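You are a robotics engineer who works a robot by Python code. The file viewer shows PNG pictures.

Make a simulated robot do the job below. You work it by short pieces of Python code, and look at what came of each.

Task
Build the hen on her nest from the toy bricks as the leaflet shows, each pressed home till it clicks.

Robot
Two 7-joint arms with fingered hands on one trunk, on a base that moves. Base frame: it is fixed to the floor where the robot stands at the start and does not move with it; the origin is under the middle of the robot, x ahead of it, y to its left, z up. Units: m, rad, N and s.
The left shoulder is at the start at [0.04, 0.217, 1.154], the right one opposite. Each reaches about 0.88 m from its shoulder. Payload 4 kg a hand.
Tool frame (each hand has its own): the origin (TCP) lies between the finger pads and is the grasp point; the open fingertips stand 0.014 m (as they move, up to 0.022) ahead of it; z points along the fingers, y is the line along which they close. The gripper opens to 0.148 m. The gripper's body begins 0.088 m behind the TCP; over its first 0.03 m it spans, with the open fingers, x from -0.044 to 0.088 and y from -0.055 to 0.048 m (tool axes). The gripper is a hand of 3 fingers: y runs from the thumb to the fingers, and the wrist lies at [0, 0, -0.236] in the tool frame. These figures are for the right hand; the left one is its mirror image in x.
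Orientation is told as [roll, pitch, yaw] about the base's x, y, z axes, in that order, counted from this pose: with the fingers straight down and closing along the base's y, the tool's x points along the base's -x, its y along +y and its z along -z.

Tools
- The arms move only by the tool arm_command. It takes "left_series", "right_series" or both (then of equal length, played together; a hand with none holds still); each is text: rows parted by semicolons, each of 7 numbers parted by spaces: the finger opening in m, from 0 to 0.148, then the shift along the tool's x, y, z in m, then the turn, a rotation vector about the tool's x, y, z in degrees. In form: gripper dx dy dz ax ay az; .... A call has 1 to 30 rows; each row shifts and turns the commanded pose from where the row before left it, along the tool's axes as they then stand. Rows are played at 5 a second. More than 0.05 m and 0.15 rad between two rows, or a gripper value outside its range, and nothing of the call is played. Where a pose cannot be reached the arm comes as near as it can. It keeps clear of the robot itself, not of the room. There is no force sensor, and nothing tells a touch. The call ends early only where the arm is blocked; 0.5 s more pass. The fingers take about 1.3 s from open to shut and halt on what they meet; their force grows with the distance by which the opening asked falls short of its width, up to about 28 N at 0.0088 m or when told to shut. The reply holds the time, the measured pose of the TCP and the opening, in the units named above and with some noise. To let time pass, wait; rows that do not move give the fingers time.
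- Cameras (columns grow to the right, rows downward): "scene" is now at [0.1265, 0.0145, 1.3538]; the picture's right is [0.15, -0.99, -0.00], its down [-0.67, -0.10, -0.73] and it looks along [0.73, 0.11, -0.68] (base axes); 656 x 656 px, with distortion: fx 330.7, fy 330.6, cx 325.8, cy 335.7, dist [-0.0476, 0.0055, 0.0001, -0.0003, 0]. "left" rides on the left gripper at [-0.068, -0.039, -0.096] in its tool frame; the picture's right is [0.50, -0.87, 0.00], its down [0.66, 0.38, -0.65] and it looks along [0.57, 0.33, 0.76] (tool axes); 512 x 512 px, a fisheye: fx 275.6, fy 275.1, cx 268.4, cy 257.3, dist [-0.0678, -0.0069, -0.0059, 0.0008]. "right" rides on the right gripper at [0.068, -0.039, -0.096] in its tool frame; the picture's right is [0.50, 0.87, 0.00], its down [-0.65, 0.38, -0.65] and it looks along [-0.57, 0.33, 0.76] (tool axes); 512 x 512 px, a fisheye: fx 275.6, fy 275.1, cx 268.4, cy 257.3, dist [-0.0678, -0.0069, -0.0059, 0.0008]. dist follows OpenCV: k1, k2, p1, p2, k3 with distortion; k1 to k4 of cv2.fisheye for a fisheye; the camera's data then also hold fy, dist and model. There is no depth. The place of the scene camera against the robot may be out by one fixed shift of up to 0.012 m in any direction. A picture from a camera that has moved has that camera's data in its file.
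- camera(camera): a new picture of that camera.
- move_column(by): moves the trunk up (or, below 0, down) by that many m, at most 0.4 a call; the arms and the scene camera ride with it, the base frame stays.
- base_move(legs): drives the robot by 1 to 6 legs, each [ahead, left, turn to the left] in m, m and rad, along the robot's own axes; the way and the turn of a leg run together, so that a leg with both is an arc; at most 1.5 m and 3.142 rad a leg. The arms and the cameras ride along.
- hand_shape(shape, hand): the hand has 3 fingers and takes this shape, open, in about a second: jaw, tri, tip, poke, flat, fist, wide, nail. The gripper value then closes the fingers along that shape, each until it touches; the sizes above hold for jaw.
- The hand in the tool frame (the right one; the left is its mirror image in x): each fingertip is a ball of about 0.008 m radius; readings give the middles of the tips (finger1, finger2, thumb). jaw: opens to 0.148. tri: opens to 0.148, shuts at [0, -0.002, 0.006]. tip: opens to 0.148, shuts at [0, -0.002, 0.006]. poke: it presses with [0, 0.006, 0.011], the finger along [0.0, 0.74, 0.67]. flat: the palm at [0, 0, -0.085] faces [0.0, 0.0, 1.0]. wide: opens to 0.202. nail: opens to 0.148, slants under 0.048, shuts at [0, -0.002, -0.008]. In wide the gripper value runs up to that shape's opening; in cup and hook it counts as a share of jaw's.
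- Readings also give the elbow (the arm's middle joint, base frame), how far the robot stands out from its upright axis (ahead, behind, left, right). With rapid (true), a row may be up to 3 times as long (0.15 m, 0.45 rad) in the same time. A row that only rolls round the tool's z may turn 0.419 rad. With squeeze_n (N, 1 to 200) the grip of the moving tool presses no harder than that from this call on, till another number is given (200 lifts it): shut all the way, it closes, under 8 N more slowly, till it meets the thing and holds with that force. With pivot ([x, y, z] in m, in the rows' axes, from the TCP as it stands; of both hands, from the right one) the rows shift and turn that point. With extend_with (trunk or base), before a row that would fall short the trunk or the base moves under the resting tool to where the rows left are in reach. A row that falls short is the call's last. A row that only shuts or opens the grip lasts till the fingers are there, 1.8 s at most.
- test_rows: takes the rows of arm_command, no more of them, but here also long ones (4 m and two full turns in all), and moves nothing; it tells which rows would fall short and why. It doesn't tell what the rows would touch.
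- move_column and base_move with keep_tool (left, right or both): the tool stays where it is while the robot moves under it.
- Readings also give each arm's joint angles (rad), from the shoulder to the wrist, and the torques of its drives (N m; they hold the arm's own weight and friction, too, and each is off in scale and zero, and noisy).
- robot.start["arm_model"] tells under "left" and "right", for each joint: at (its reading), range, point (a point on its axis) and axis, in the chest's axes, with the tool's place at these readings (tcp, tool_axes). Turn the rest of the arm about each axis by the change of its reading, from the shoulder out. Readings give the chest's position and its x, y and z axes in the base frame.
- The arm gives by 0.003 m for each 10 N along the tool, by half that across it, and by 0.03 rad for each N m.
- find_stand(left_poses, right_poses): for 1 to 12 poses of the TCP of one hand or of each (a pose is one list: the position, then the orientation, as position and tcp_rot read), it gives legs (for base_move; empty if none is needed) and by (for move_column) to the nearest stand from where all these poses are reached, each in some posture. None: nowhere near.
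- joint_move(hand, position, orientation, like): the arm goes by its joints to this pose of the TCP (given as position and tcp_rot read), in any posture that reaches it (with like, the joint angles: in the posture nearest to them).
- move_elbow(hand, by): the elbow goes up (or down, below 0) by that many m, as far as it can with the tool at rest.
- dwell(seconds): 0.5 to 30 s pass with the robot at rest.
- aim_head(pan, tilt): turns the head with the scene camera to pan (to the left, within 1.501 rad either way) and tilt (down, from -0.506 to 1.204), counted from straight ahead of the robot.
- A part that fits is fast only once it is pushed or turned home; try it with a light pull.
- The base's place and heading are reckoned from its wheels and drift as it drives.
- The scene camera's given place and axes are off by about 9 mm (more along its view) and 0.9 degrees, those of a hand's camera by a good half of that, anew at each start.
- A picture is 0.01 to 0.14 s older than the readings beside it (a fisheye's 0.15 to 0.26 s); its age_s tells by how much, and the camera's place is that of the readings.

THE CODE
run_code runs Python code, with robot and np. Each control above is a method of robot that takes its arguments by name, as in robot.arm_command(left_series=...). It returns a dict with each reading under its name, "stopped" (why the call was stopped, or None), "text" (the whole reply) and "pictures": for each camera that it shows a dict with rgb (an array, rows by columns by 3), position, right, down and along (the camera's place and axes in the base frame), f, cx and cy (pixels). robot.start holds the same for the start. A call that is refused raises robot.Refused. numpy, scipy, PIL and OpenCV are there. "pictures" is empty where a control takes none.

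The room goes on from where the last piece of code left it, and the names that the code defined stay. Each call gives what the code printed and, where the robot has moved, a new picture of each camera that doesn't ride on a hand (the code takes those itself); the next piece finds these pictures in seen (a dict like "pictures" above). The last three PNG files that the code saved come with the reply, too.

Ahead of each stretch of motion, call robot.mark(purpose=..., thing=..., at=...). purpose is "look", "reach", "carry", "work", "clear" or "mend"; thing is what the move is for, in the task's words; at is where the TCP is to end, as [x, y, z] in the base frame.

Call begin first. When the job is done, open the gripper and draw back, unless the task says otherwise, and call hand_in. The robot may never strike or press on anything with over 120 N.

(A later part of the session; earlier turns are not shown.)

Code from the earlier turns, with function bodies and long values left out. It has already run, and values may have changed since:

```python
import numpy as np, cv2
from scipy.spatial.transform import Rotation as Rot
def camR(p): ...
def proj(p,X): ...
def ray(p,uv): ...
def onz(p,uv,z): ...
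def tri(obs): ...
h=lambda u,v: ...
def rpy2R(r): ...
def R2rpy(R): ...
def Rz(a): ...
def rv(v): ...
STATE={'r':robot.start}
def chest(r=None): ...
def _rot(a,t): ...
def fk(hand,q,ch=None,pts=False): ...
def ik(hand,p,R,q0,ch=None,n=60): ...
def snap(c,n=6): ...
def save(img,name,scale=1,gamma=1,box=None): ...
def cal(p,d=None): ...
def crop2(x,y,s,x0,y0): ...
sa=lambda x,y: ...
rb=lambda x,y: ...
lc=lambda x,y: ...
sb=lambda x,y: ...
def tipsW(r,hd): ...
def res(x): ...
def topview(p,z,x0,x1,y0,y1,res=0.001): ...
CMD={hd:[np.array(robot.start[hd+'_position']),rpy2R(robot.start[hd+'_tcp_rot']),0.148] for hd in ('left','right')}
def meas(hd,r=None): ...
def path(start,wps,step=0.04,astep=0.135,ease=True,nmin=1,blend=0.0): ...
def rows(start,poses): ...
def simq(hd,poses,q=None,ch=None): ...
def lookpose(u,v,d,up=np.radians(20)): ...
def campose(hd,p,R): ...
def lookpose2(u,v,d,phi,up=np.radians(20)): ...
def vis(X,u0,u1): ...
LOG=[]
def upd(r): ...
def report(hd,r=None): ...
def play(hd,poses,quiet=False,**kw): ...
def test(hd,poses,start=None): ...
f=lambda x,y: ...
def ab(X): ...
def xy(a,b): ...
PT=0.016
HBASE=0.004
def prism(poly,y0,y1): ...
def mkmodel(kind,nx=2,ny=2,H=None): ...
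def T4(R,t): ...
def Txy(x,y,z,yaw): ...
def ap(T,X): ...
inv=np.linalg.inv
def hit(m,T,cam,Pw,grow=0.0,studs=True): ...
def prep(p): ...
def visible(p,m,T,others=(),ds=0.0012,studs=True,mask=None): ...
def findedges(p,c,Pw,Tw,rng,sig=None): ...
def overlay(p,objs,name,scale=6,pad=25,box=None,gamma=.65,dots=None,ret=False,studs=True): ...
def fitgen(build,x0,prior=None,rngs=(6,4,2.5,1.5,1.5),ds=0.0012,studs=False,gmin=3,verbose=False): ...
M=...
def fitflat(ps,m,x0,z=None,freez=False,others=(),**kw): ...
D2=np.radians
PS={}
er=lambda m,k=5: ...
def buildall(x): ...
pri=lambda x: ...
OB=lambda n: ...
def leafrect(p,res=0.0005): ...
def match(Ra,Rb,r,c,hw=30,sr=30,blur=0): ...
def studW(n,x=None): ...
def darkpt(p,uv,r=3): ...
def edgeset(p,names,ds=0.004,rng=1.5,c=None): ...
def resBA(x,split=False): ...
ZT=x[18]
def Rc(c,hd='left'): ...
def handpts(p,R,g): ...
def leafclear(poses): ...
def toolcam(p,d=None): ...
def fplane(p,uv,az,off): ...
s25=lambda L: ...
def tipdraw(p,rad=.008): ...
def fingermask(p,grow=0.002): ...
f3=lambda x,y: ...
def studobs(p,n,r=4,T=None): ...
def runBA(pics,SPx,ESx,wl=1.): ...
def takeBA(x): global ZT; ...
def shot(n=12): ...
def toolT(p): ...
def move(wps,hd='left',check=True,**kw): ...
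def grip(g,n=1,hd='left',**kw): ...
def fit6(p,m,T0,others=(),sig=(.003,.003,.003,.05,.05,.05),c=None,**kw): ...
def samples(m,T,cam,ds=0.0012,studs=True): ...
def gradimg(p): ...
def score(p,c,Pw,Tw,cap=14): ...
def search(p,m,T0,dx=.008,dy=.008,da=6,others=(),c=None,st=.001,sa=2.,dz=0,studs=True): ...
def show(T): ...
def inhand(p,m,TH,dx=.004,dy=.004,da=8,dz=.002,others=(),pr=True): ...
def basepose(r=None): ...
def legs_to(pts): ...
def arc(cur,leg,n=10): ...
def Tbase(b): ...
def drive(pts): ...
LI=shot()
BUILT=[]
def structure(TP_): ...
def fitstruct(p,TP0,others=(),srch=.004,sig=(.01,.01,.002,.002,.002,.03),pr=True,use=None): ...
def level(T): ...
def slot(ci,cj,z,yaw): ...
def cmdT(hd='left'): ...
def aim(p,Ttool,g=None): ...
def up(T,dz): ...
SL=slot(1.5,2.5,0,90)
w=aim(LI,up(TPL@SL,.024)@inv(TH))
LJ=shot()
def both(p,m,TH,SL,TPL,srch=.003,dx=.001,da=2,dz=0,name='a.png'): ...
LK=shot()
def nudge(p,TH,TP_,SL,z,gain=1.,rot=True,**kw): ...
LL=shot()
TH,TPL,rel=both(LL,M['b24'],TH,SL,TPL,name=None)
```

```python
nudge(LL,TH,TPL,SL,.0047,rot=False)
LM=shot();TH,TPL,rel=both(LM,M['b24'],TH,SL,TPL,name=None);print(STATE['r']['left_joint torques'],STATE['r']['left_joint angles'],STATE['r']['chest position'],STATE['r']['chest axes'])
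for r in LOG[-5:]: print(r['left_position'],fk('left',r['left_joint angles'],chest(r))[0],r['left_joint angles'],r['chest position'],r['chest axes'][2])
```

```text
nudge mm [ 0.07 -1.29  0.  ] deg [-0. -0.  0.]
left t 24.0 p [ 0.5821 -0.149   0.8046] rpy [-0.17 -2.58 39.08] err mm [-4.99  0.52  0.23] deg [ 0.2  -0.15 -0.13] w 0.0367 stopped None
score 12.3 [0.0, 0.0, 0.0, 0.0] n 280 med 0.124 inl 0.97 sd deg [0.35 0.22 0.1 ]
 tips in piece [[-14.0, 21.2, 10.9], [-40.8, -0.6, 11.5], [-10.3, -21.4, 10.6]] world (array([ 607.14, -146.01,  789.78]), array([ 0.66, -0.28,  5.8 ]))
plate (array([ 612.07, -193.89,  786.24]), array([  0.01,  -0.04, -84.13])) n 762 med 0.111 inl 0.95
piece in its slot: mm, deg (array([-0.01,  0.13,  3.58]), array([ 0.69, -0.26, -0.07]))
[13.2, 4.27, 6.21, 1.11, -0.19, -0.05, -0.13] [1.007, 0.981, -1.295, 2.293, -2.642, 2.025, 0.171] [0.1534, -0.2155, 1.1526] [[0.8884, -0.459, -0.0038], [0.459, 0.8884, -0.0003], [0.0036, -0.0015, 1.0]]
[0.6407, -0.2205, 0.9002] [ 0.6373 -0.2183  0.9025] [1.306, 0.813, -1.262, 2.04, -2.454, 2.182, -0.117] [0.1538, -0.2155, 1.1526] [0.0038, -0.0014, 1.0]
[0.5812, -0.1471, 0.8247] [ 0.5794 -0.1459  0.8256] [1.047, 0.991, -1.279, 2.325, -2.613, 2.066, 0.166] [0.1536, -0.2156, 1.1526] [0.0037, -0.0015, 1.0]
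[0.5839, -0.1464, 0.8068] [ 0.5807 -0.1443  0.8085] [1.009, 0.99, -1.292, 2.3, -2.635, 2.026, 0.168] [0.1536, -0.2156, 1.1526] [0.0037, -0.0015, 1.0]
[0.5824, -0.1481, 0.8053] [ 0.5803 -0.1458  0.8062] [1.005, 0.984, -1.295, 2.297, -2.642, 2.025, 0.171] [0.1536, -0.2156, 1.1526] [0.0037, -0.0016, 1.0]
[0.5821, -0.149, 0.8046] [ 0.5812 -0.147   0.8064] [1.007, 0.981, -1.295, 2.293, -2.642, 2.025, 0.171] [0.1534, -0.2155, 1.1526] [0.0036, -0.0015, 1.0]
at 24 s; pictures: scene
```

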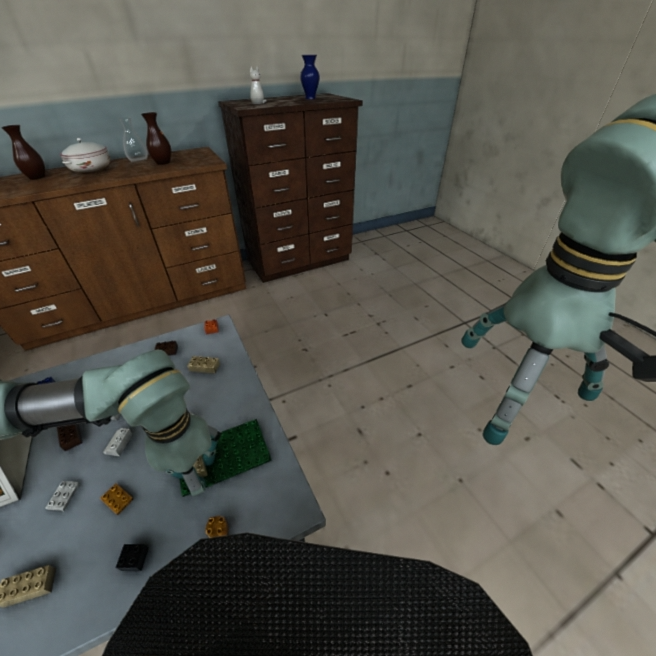

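```python
LM2=shot();print(LM['position'],LM2['position'],LM['age_s'],LM2['age_s'],np.abs(LM2['rgb']-LM['rgb']).mean())
TH,TPL,rel=both(LM2,M['b24'],TH,SL,TPL,name='a.png')
print(seen['scene']['age_s'])
```

```text
[ 0.6579 -0.139   0.9035] [ 0.6579 -0.139   0.9035] 0.201 0.201 0.5890686
score 12.6 [0.0, 0.0, 0.0, 0.0] n 279 med 0.124 inl 0.97 sd deg [0.35 0.22 0.1 ]
 tips in piece [[-14.0, 21.2, 10.9], [-40.8, -0.6, 11.5], [-10.3, -21.4, 10.6]] world (array([ 607.13, -146.02,  789.76]), array([ 0.62, -0.29,  5.8 ]))
plate (array([ 612.08, -193.86,  786.3 ]), array([  0.01,  -0.03, -84.12])) n 765 med 0.107 inl 0.94
piece in its slot: mm, deg (array([-0.02,  0.09,  3.49]), array([ 0.66, -0.28, -0.08]))
0.037
at 24 s; pictures: a.png
```

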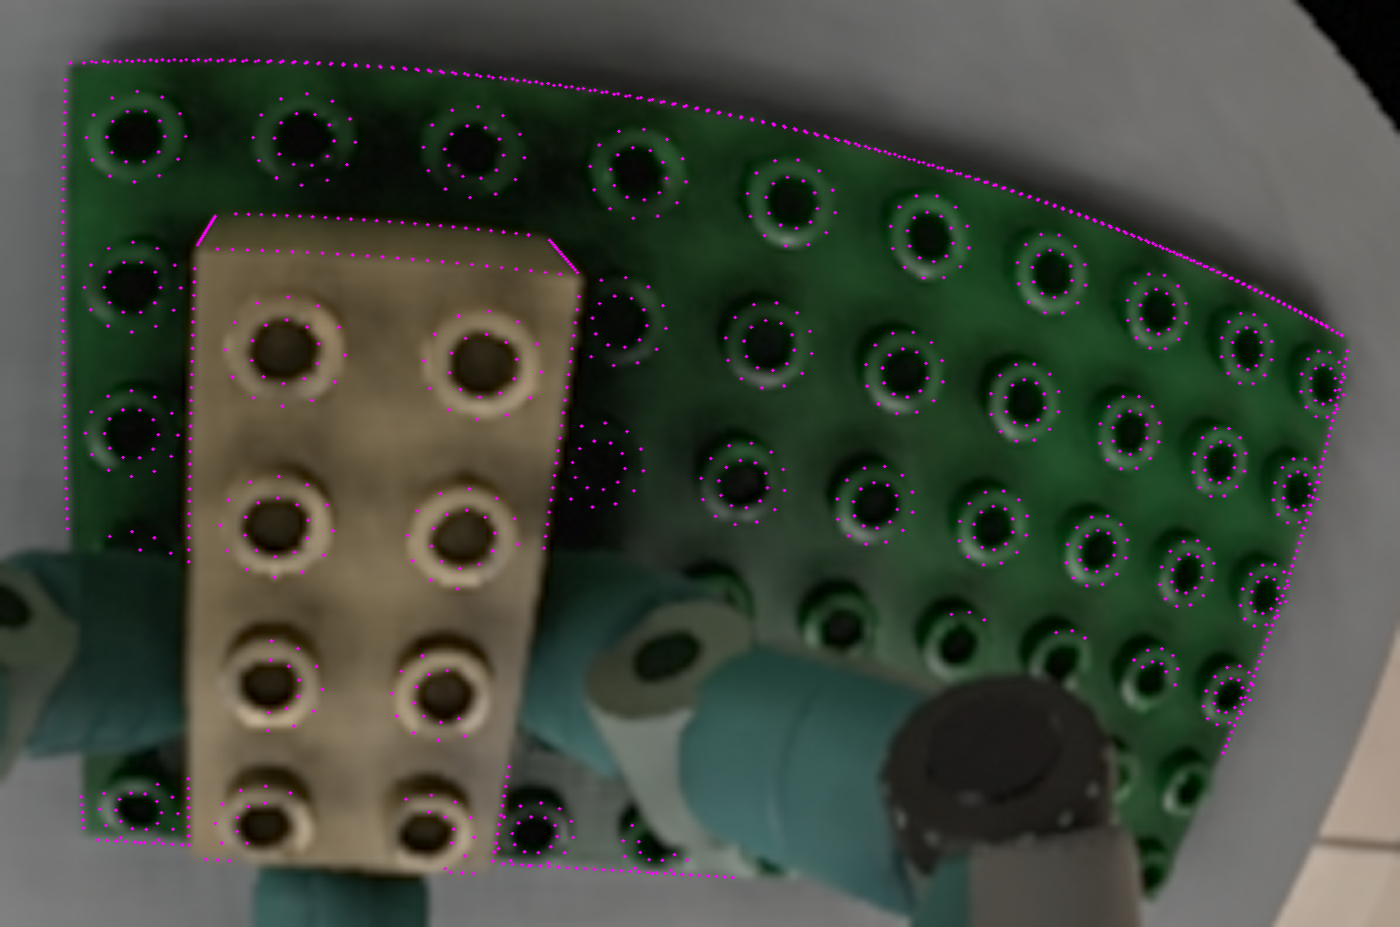

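```python
def force(r0,r1=None):
    "force on the tool (base axes) from the change of the drive torques"
    r1=r1 or STATE['r'];p,R,PP,AX=fk('left',r1['left_joint angles'],chest(r1),True)
    Jv=np.cross(AX,p-PP);dt=np.array(r1['left_joint torques'])-np.array(r0['left_joint torques']);w=1/np.array([.6,.6,.35,.35,.12,.12,.1])
    return -np.linalg.lstsq(Jv*w[:,None],dt*w,rcond=None)[0]
def step(d,hold=1,n=None,g=None,**kw):
    p,R,g0=CMD['left'];d=np.array(d,float);n=n or max(1,int(np.ceil(np.linalg.norm(d)/.003)));g=g0 if g is None else g
    pp=[(p+d*(i+1)/n,R,g0+(g-g0)*(i+1)/n) for i in range(n)];return play('left',pp+[pp[-1]]*hold,**kw)
RF=STATE['r']
robot.mark(purpose='work',thing='tan 2x4 brick',at=list(map(float,meas('left')[0]-[0,0,.004])))
step([0,0,-.004]);print(force(RF).round(1),STATE['r']['left_fingertips'])
LN=shot();TH,TPL,rel=both(LN,M['b24'],TH,SL,TPL,dx=.002,da=4,dz=.002,name='a.png')
```

```text
left t 25.3 p [ 0.5836 -0.1506  0.8047] rpy [-0.69 -2.52 39.08] err mm [-3.49 -1.08  4.33] deg [-0.24 -0.43 -0.15] w 0.0357 stopped None
[1.1 0.8 8.8] [[-0.0196, 0.013, 0.0044], [0.0124, 0.0068, 0.0022], [0.0003, -0.0234, 0.0048]]
score 11.6 [0.0, 1.0, 2.0, 0.0] n 269 med 0.131 inl 1.0 sd deg [0.35 0.21 0.09]
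 tips in piece [[-13.9, 21.0, 10.8], [-37.4, -1.7, 12.1], [-10.7, -20.4, 10.3]] world (array([ 606.53, -145.6 ,  788.67]), array([ 0.37, -0.52,  5.9 ]))
plate (array([ 611.54, -193.37,  785.45]), array([  0.02,  -0.04, -84.1 ])) n 772 med 0.107 inl 0.94
piece in its slot: mm, deg (array([-0.07,  0.03,  3.25]), array([ 0.41, -0.51, -0.  ]))
at 25 s; pictures: scene, a.png
```

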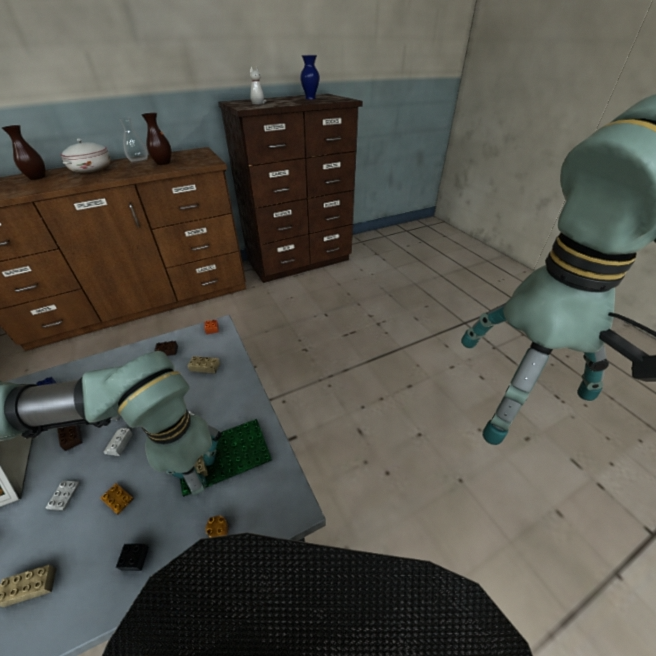

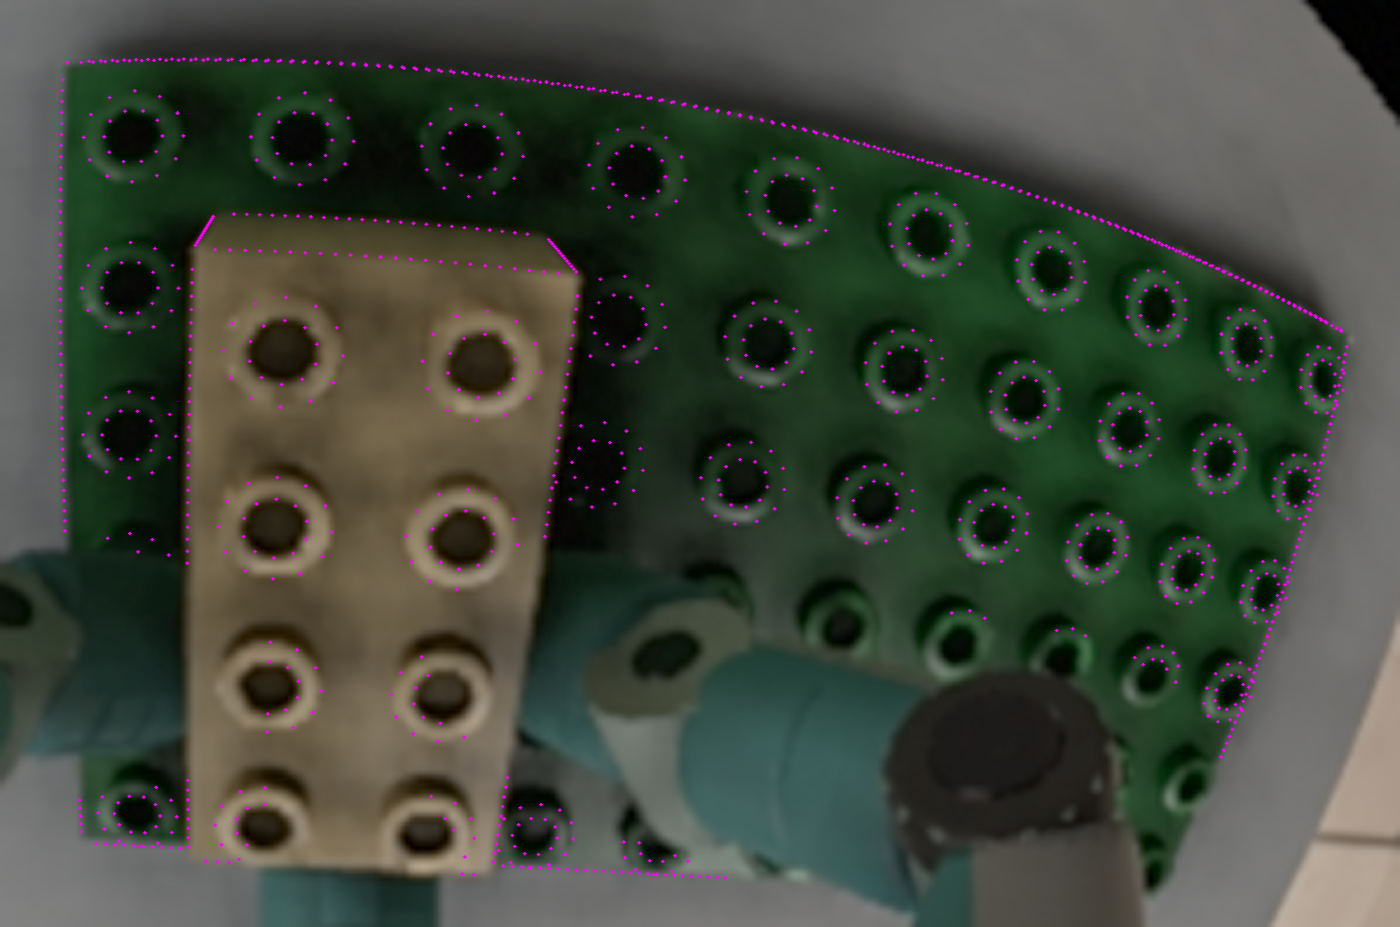

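```python
step([0,0,-.005]);print(force(RF).round(1),STATE['r']['left_fingertips'])
LO=shot();TH,TPL,rel=both(LO,M['b24'],TH,SL,TPL,dx=.002,da=4,dz=.002,name='a.png')
```

```text
left t 26.0 p [ 0.5828 -0.149   0.8033] rpy [-0.92 -2.58 39.13] err mm [-4.29  0.52  7.93] deg [-0.38 -0.62 -0.1 ] w 0.0367 stopped None
[ 0.3  3.1 19.7] [[-0.0196, 0.0137, 0.0039], [0.0124, 0.0068, 0.0022], [0.0003, -0.0234, 0.0048]]
score 11.9 [0.0, 0.0, 0.0, 0.0] n 272 med 0.142 inl 0.98 sd deg [0.36 0.2  0.1 ]
 tips in piece [[-14.2, 21.4, 10.6], [-37.3, -1.8, 11.4], [-10.6, -20.5, 9.7]] world (array([ 607.46, -146.43,  789.29]), array([ 0.41, -0.69,  6.06]))
plate (array([ 612.46, -194.17,  786.15]), array([  0.03,  -0.04, -84.05])) n 766 med 0.11 inl 0.93
piece in its slot: mm, deg (array([-0.01,  0.  ,  3.18]), array([ 0.45, -0.66,  0.1 ]))
at 26 s; pictures: scene, a.png
```

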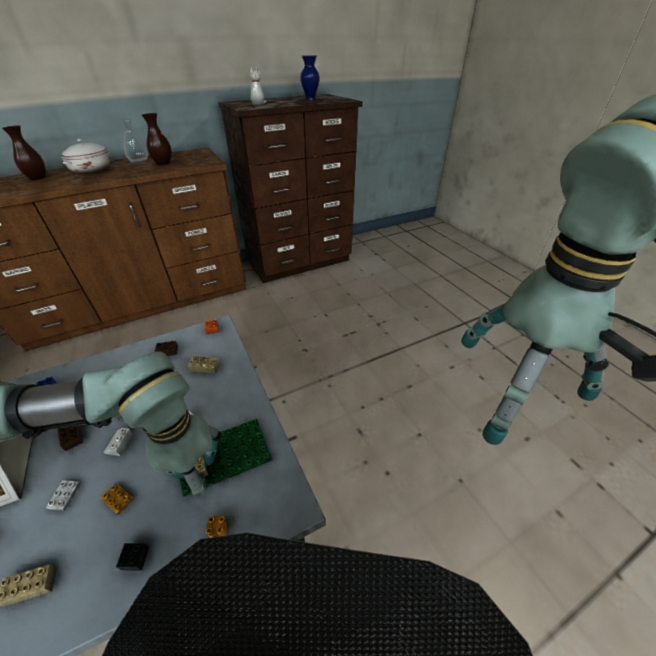

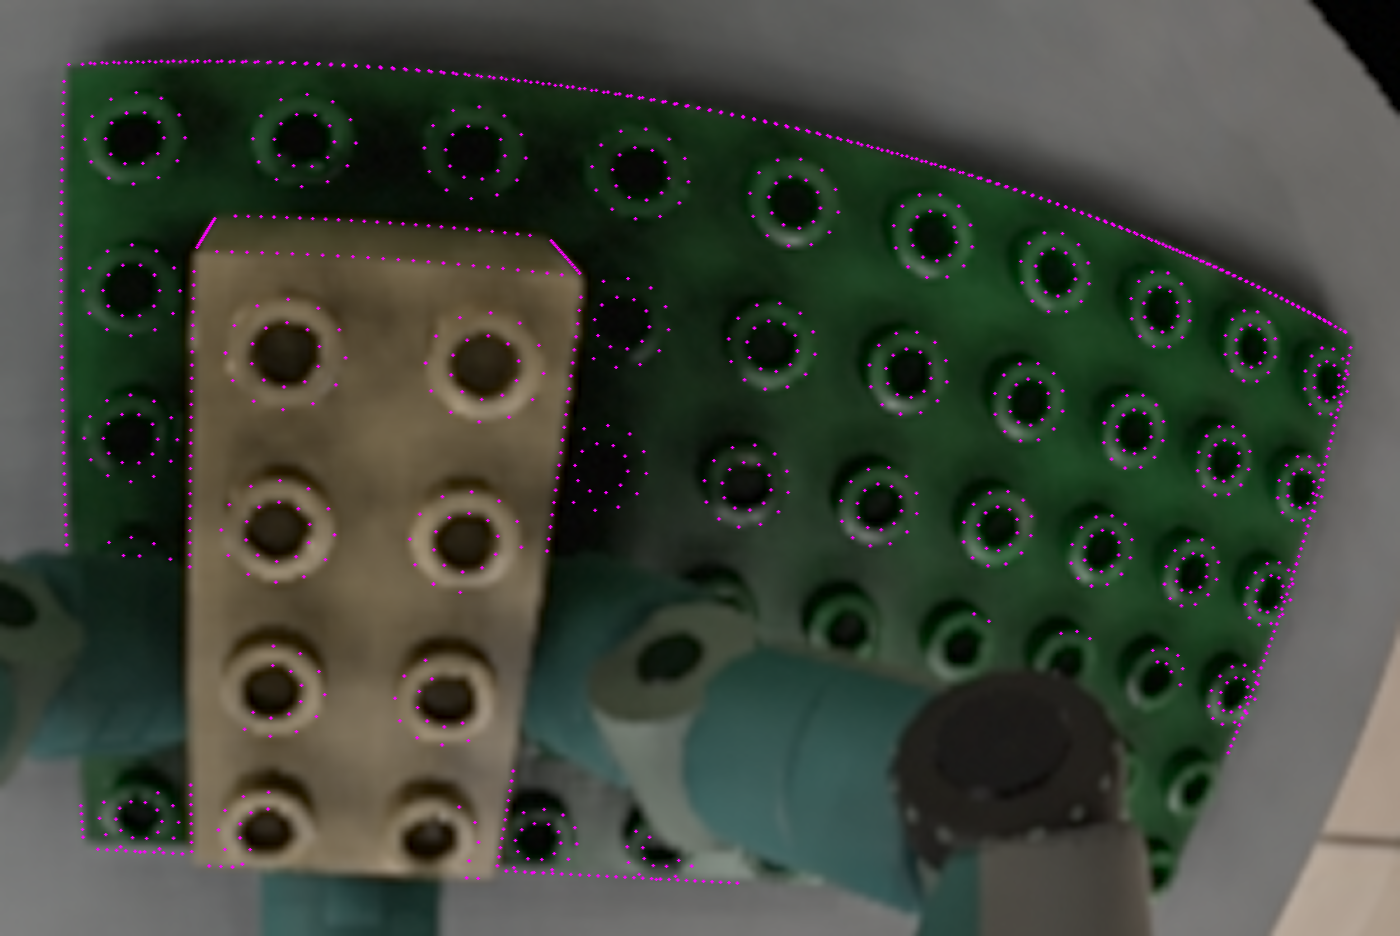

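```python
p,R,g=CMD['left']
robot.mark(purpose='work',thing='tan 2x4 brick',at=list(map(float,(TPL@SL)[:3,3]+[0,0,.036])))
pp=[(p+[0,0,.004],R,g),(p+[0,0,.007],R,g),(p+[0,0,.007],R,.054),(p+[0,0,.016],R,.054),(p+[0.008,0.001,.036],R,.054),(p+[0.016,0.002,.044],R,.05),(p+[0.016,0.002,.044],R,.05)]
play('left',pp);print(STATE['r']['left_fingertips'])
LP=shot()
def seatcheck(p,m,SL,TPL,z0=0.,name='a.png',srch=.003,dz=.002):
    TP_=fitstruct(p,level(TPL),[(m,level(TPL)@up(SL,z0))],srch)
    s,Ts,d=search(p,m,TP_@up(SL,z0),.001,.001,2,structure(TP_),dz=dz)
    T,x,info=fit6(p,m,Ts,structure(TP_),rngs=(2.5,1.8,1.2,1.2))
    rel=inv(TP_@SL)@T;print('score %.1f'%s,'n',info['n'],'inl',info['inl'],'piece in its slot: mm, deg',show(rel))
    if name:overlay(p,[(m,T)]+structure(TP_),name,5,12)
    return TP_,rel
TPL,rel=seatcheck(LP,M['b24'],SL,TPL,.002)
```

```text
left t 28.8 p [ 0.6011 -0.1471  0.8395] rpy [-0.11 -2.41 38.96] err mm [-1.99  0.42  0.13] deg [ 0.14  0.02 -0.24] w 0.0504 stopped None
[[-0.0286, 0.0168, 0.0059], [0.0273, 0.0158, 0.0057], [0.0009, -0.0334, 0.006]]
plate (array([ 614.53, -197.12,  786.67]), array([  0.02,  -0.03, -83.61])) n 805 med 0.101 inl 0.96
score 11.0 n 361 inl 0.96 piece in its slot: mm, deg (array([0.15, 0.13, 3.62]), array([-0.69, -0.63,  0.07]))
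at 29 s; pictures: scene, a.png
```

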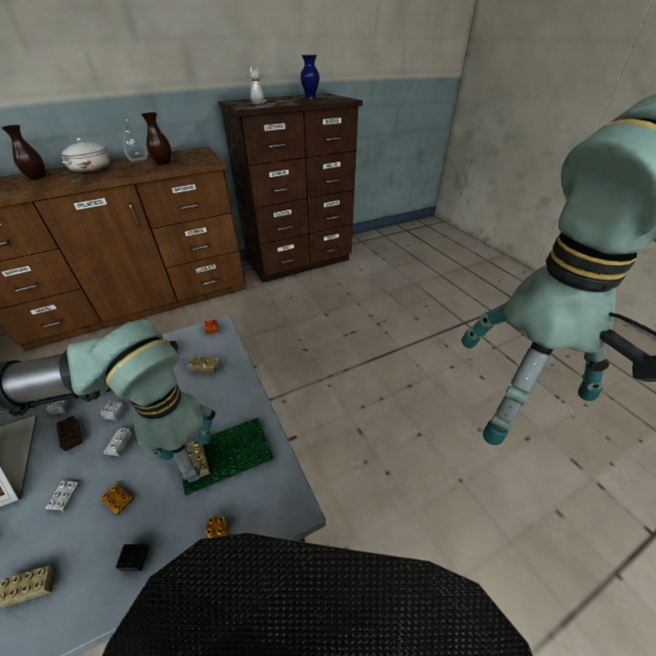

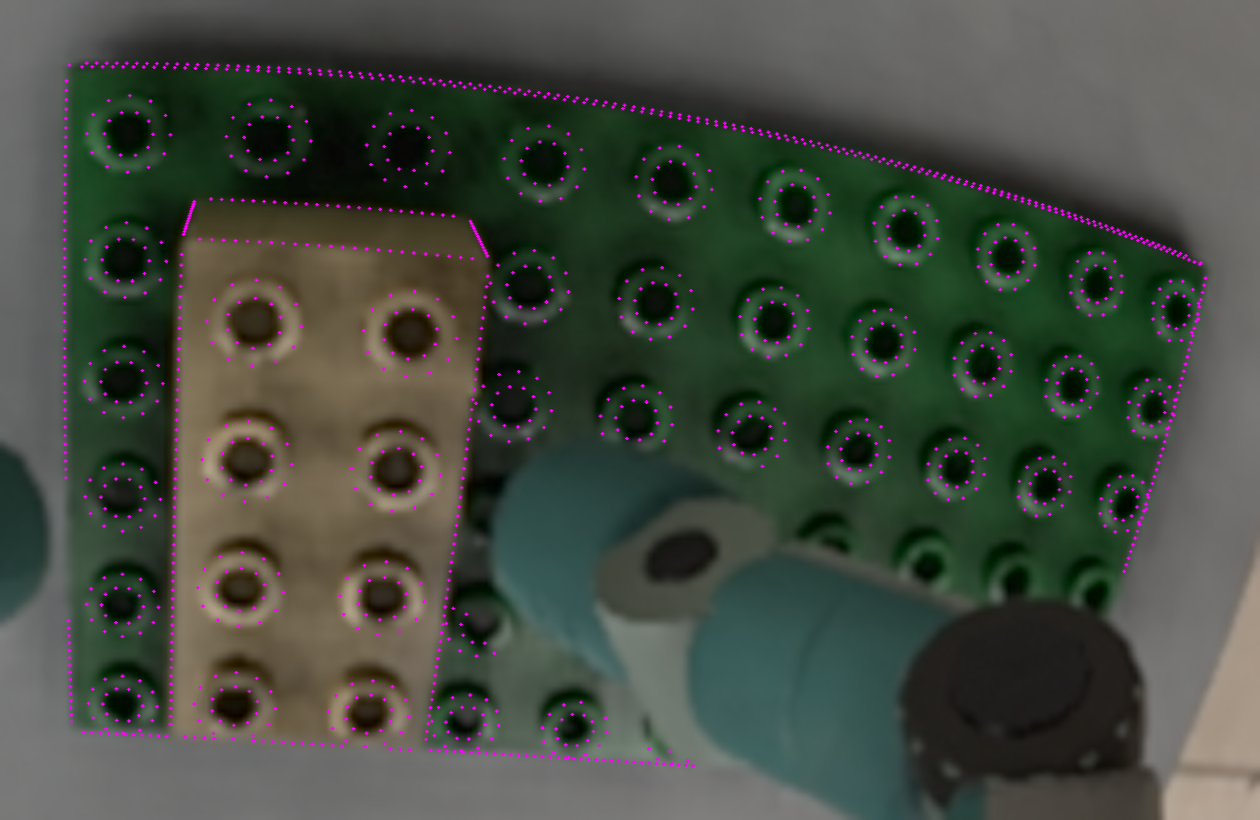

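```python
TPL=level(TPL)
Tt=T4(Rc(np.arctan2(*(TPL@SL)[[1,0],0])+np.pi),(TPL@SL)[:3,3]+[0,0,.047])
w=aim(LP,Tt,0.0)
pp=[(CMD['left'][0]*.5+w[0]*.5+[0,0,.002],w[1],.02),(w[0],w[1],0.),(w[0],w[1],0.)]
play('left',pp);RF=STATE['r'];print(RF['left_fingertips'])
LQ=shot();TPL,rel=seatcheck(LQ,M['b24'],SL,TPL,.0035,dz=0,name=None)
print('tips in slot',(ap(inv(TPL@SL)@toolT(LQ),RF['left_fingertips'])*1000).round(1))
overlay(LQ,[(M['b24'],TPL@SL@rel)]+structure(TPL),'a.png',5,box=[150,100,430,380],dots=tipdraw(LQ,.009))
```

```text
left t 30.0 p [ 0.6076 -0.1498  0.8333] rpy [ 0.23 -0.17 36.61] err mm [-4.    1.61 -0.67] deg [ 0.3  -0.09 -0.02] w 0.0223 stopped None
[[-0.0167, 0.0099, 0.0058], [0.0151, 0.0096, 0.0065], [0.0004, -0.0184, 0.0064]]
plate (array([ 613.83, -197.48,  785.99]), array([  0.02,  -0.02, -83.61])) n 752 med 0.097 inl 0.94
score 8.8 n 215 inl 0.96 piece in its slot: mm, deg (array([-0.06,  0.01,  3.51]), array([-0.77, -0.41, -0.05]))
tips in slot [[  9.   15.8  41.8]
 [-18.4  -0.4  41.1]
 [  8.4 -17.3  41.2]]
at 31 s; pictures: scene, a.png
```

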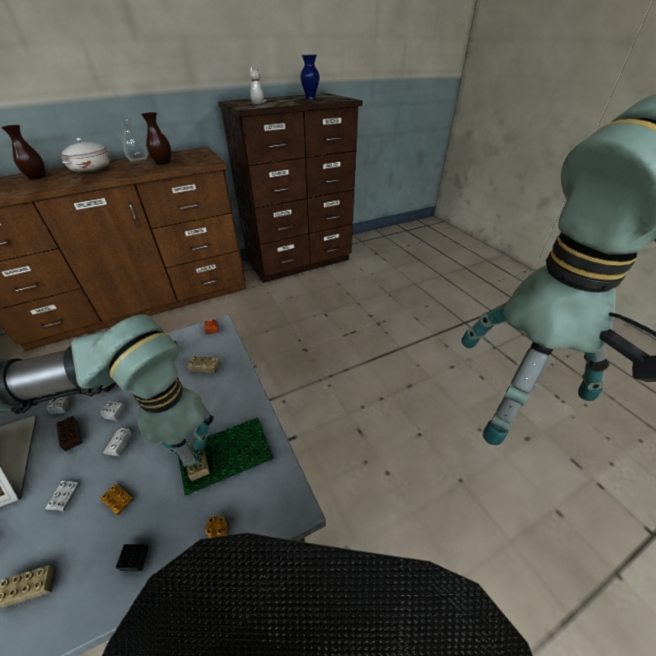

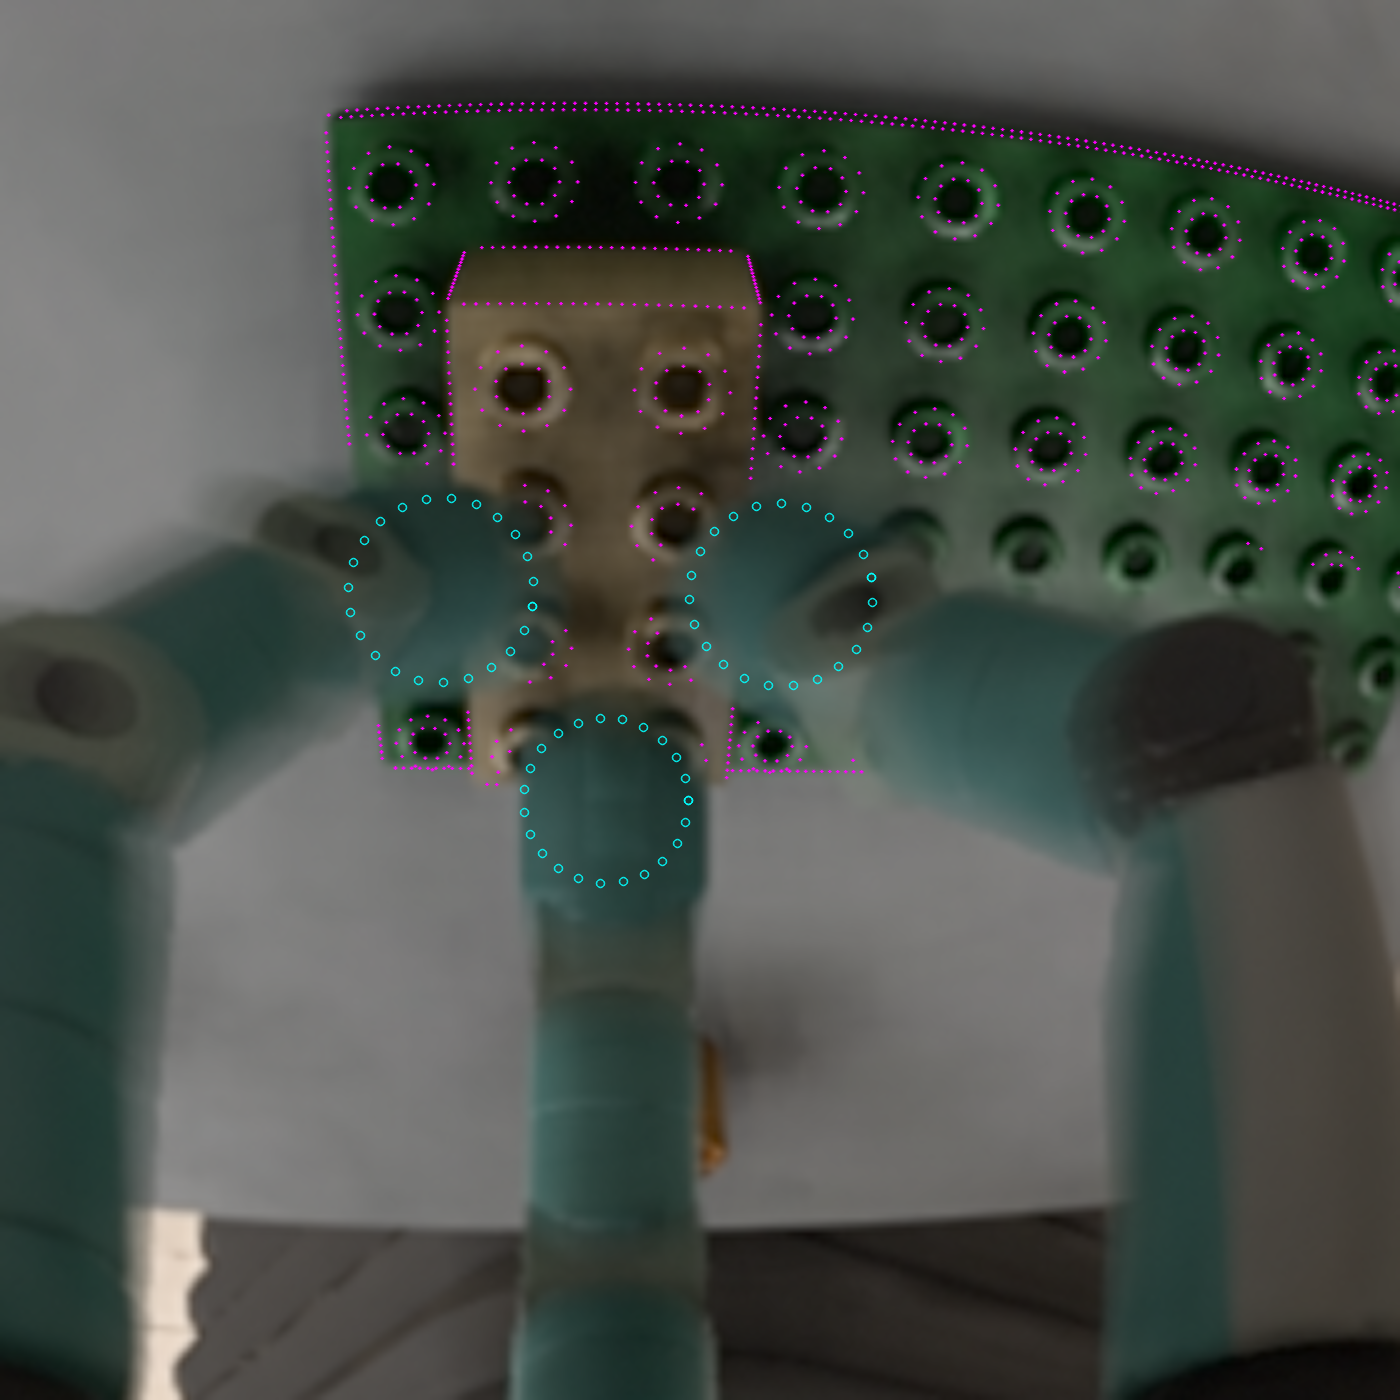

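```python
def pressinfo(m,SL,z0,name=None,dz=.002):
    global TPL
    p=shot(8);TP_,rel=seatcheck(p,m,SL,TPL,z0,dz=dz,name=name,srch=.002);TPL=level(TP_)
    print('F',force(RF).round(1),'tips in slot',(ap(inv(TP_@SL)@toolT(p),STATE['r']['left_fingertips'])*1000).round(1).tolist());return p,rel
step([0,0,-.015]);print(STATE['r']['left_fingertips'])
LR,rel=pressinfo(M['b24'],SL,.002,'a.png')
```

```text
left t 32.0 p [ 0.608  -0.1531  0.8268] rpy [-0.23 -0.11 36.5 ] err mm [-3.6  -1.69  7.83] deg [-0.1  -0.32 -0.14] w 0.0 stopped None
[[-0.0054, 0.0029, 0.0053], [0.003, 0.0034, 0.006], [0.0001, -0.0071, 0.0057]]
plate (array([ 613.71, -199.2 ,  785.35]), array([  0.01,  -0.02, -83.68])) n 739 med 0.098 inl 0.94
score 8.0 n 157 inl 0.97 piece in its slot: mm, deg (array([-0.14,  0.04,  2.58]), array([ 3.63, -0.44,  0.25]))
F [-1.4 -3.5 16.9] tips in slot [[1.7, 2.1, 35.5], [-5.8, -1.6, 34.8], [2.0, -9.3, 35.2]]
at 32 s; pictures: scene, a.png
```

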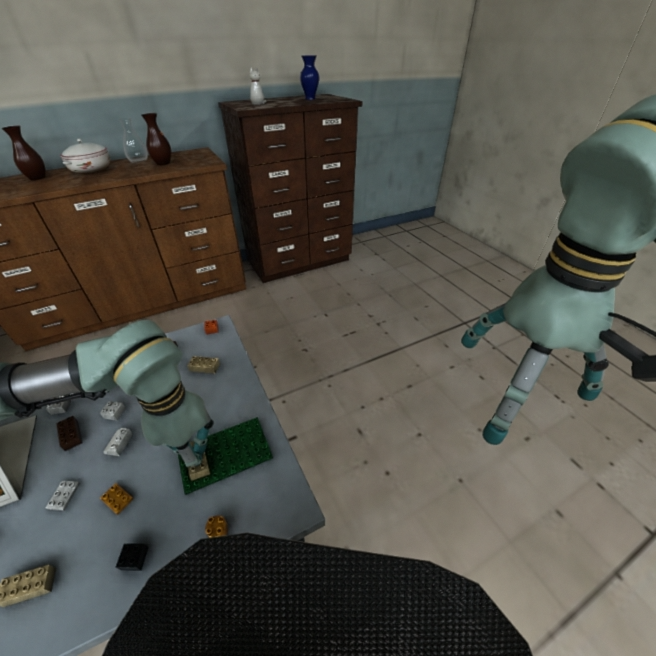

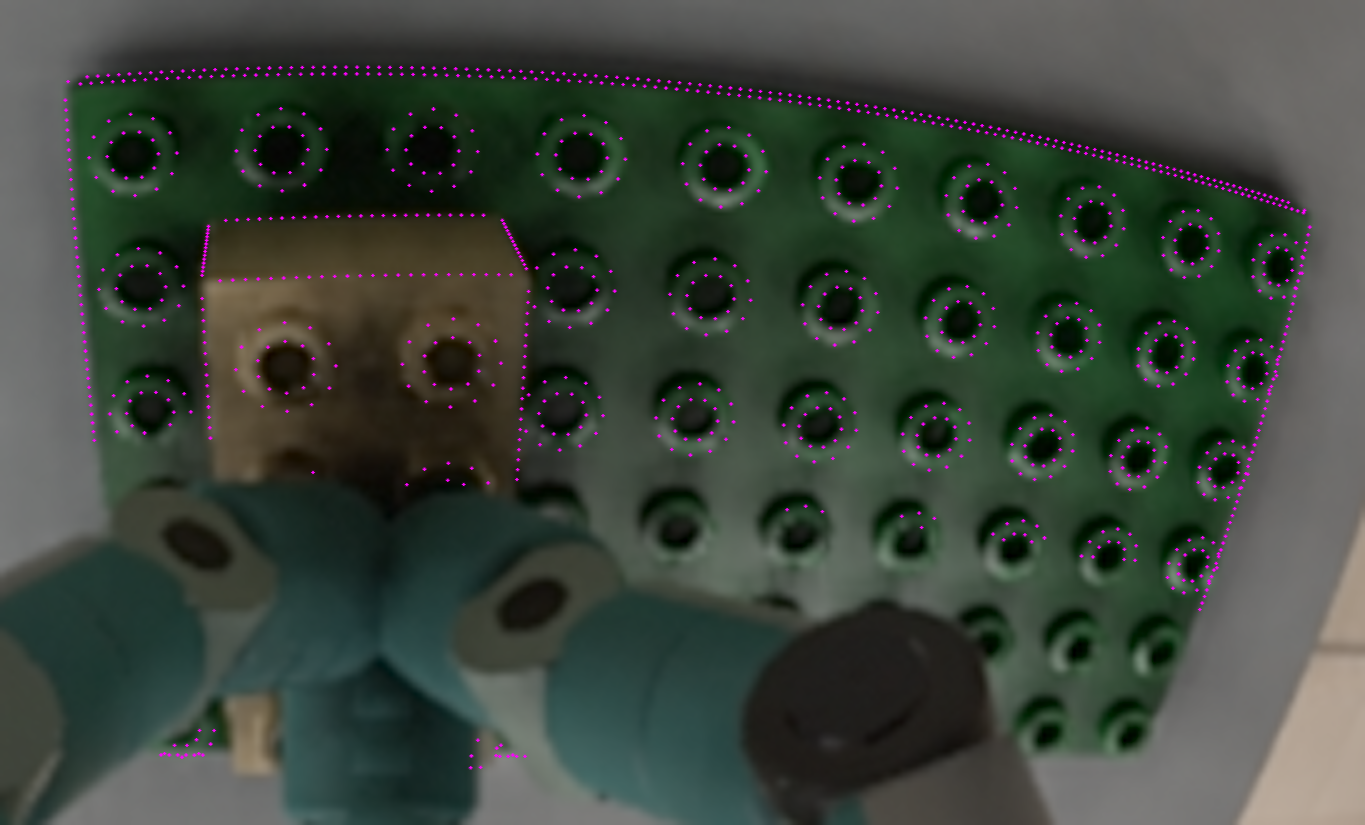

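```python
step([0,0.002,-.006]);print(STATE['r']['left_fingertips'])
LS,rel=pressinfo(M['b24'],SL,.001,'a.png')
```

```text
left t 32.8 p [ 0.6068 -0.1547  0.8273] rpy [-0.52 -0.11 36.44] err mm [-4.8  -5.29 14.33] deg [-0.33 -0.49 -0.19] w 0.0 stopped None
[[-0.0054, 0.0029, 0.0053], [0.003, 0.0034, 0.006], [0.0001, -0.0071, 0.0057]]
plate (array([ 614.04, -197.11,  786.48]), array([  0.01,  -0.04, -83.54])) n 714 med 0.099 inl 0.96
score 6.4 n 160 inl 0.95 piece in its slot: mm, deg (array([0.05, 0.36, 2.52]), array([7.23, 0.32, 0.19]))
F [-1.7 -4.1 32.3] tips in slot [[1.8, 1.2, 34.1], [-5.7, -2.6, 33.4], [2.1, -10.2, 33.8]]
at 33 s; pictures: scene, a.png
```

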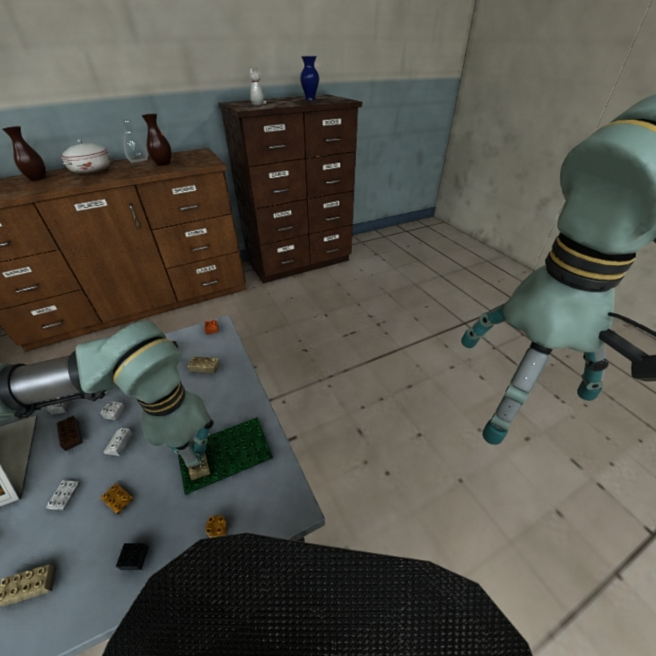

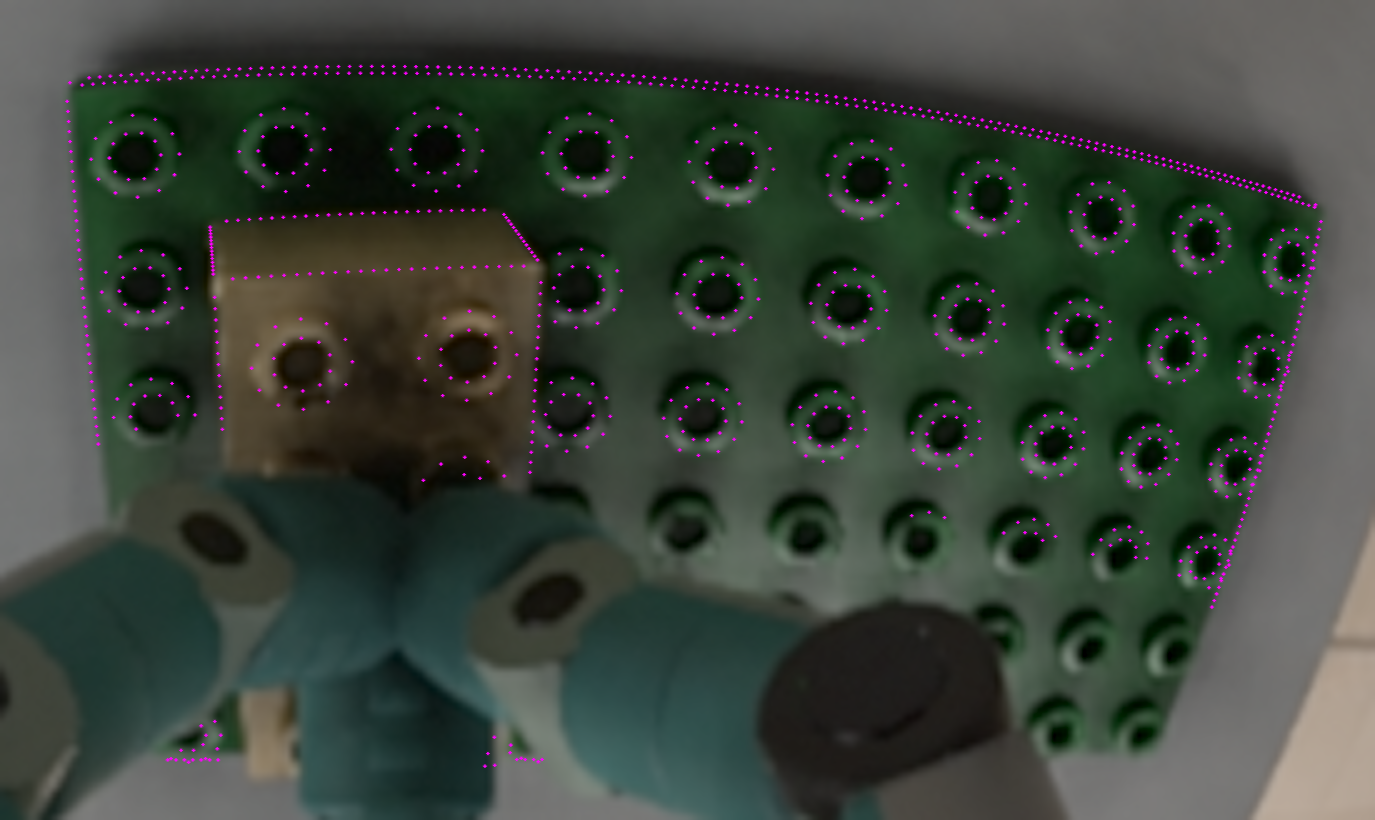

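```python
p,R,g=CMD['left'];ey=(TPL@SL)[:3,1]
robot.mark(purpose='mend',thing='tan 2x4 brick',at=list(map(float,(TPL@SL)[:3,3]+ey*.007+[0,0,.038])))
pp=[(p+[0,0,.006],R,0),(p+[0,0,.013],R,0),(p+[0,0,.019],R,0),(p+ey*.005+[0,0,.020],R,0),(p+ey*.005+[0,0,.020],R,0)]
play('left',pp)
LT,rel=pressinfo(M['b24'],SL,.002,'a.png')
```

```text
left t 34.1 p [ 0.6077 -0.1446  0.8346] rpy [ 0.11 -0.06 36.55] err mm [-3.33 -0.15  1.63] deg [ 0.14 -0.07 -0.08] w 0.0 stopped None
plate (array([ 614.45, -192.62,  786.68]), array([  0.01,  -0.02, -83.61])) n 704 med 0.112 inl 0.91
score 7.4 n 173 inl 0.96 piece in its slot: mm, deg (array([0.61, 0.34, 4.98]), array([5.93, 0.6 , 0.79]))
F [ 0.3 -1.  -1.8] tips in slot [[3.2, 5.9, 42.8], [-5.3, 1.0, 42.4], [3.4, -5.5, 42.3]]
at 34 s; pictures: scene, a.png
```

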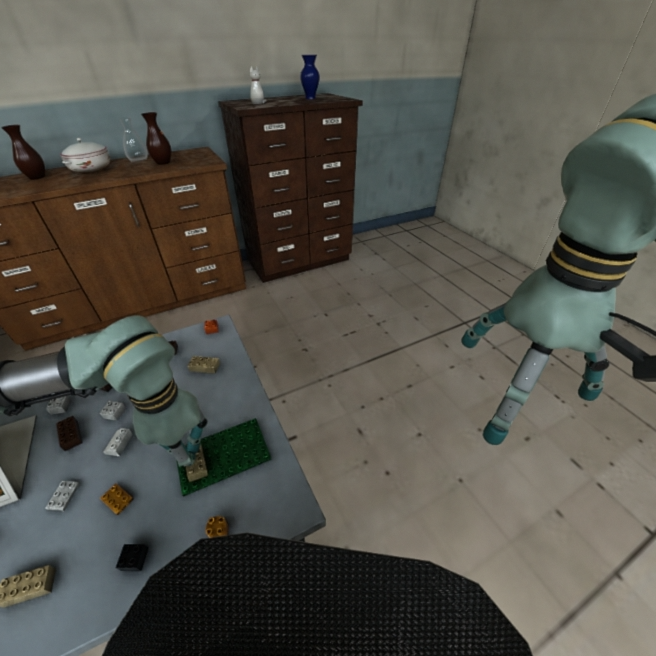

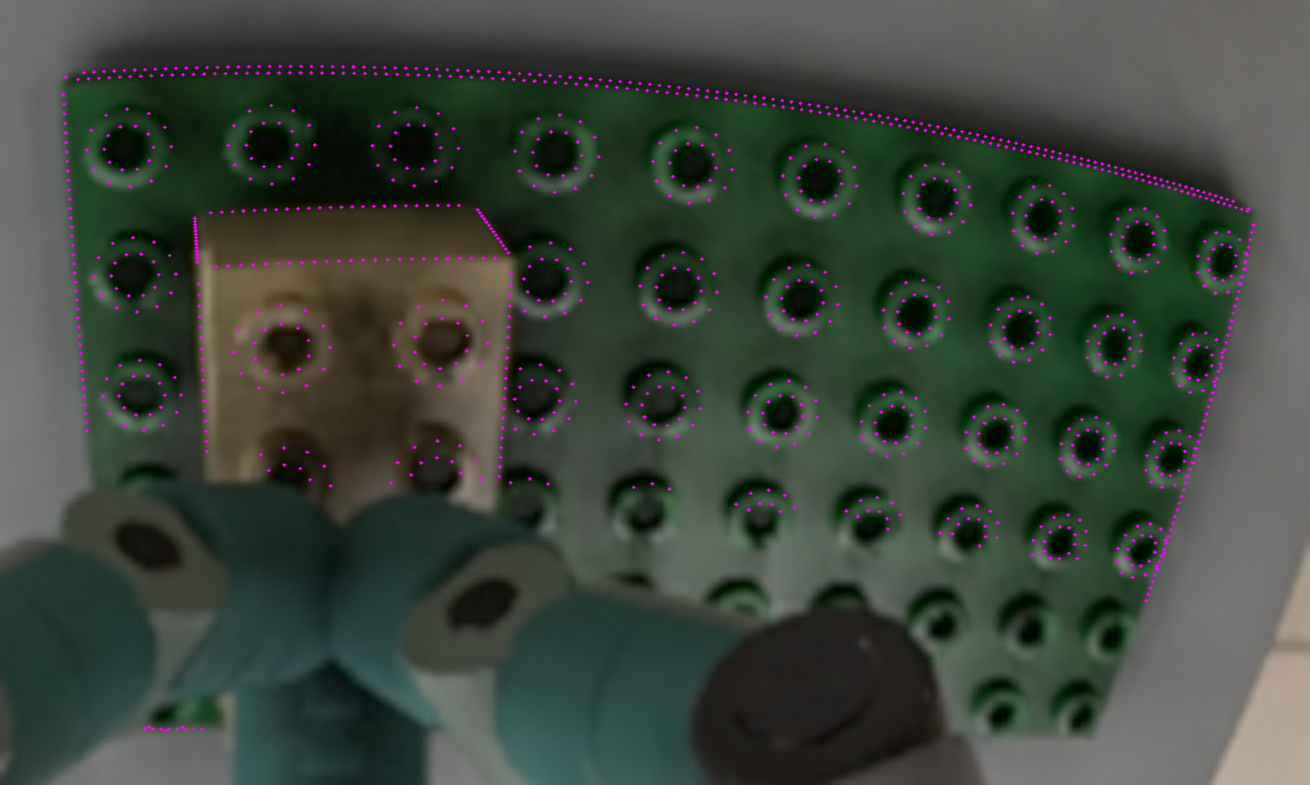

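```python
LU,rel=pressinfo(M['b24'],SL,.004,None)
save(LU['rgb'],'a.png',6,.6,(190,110,400,300))
S5=snap('scene',12);save(S5['rgb'],'b.png',12,.6,(160,410,280,510))
R1=snap('right',12);save(R1['rgb'],'c.png',2,.7)
```

```text
plate (array([ 614.54, -192.34,  787.14]), array([  0.01,  -0.01, -83.54])) n 768 med 0.089 inl 0.94
score 7.3 n 172 inl 0.95 piece in its slot: mm, deg (array([0.59, 0.09, 4.61]), array([5.92, 0.6 , 0.68]))
F [ 0.3 -1.  -1.8] tips in slot [[3.1, 5.7, 42.3], [-5.4, 0.8, 41.9], [3.4, -5.7, 41.9]]
at 34 s; pictures: a.png, b.png, c.png
```

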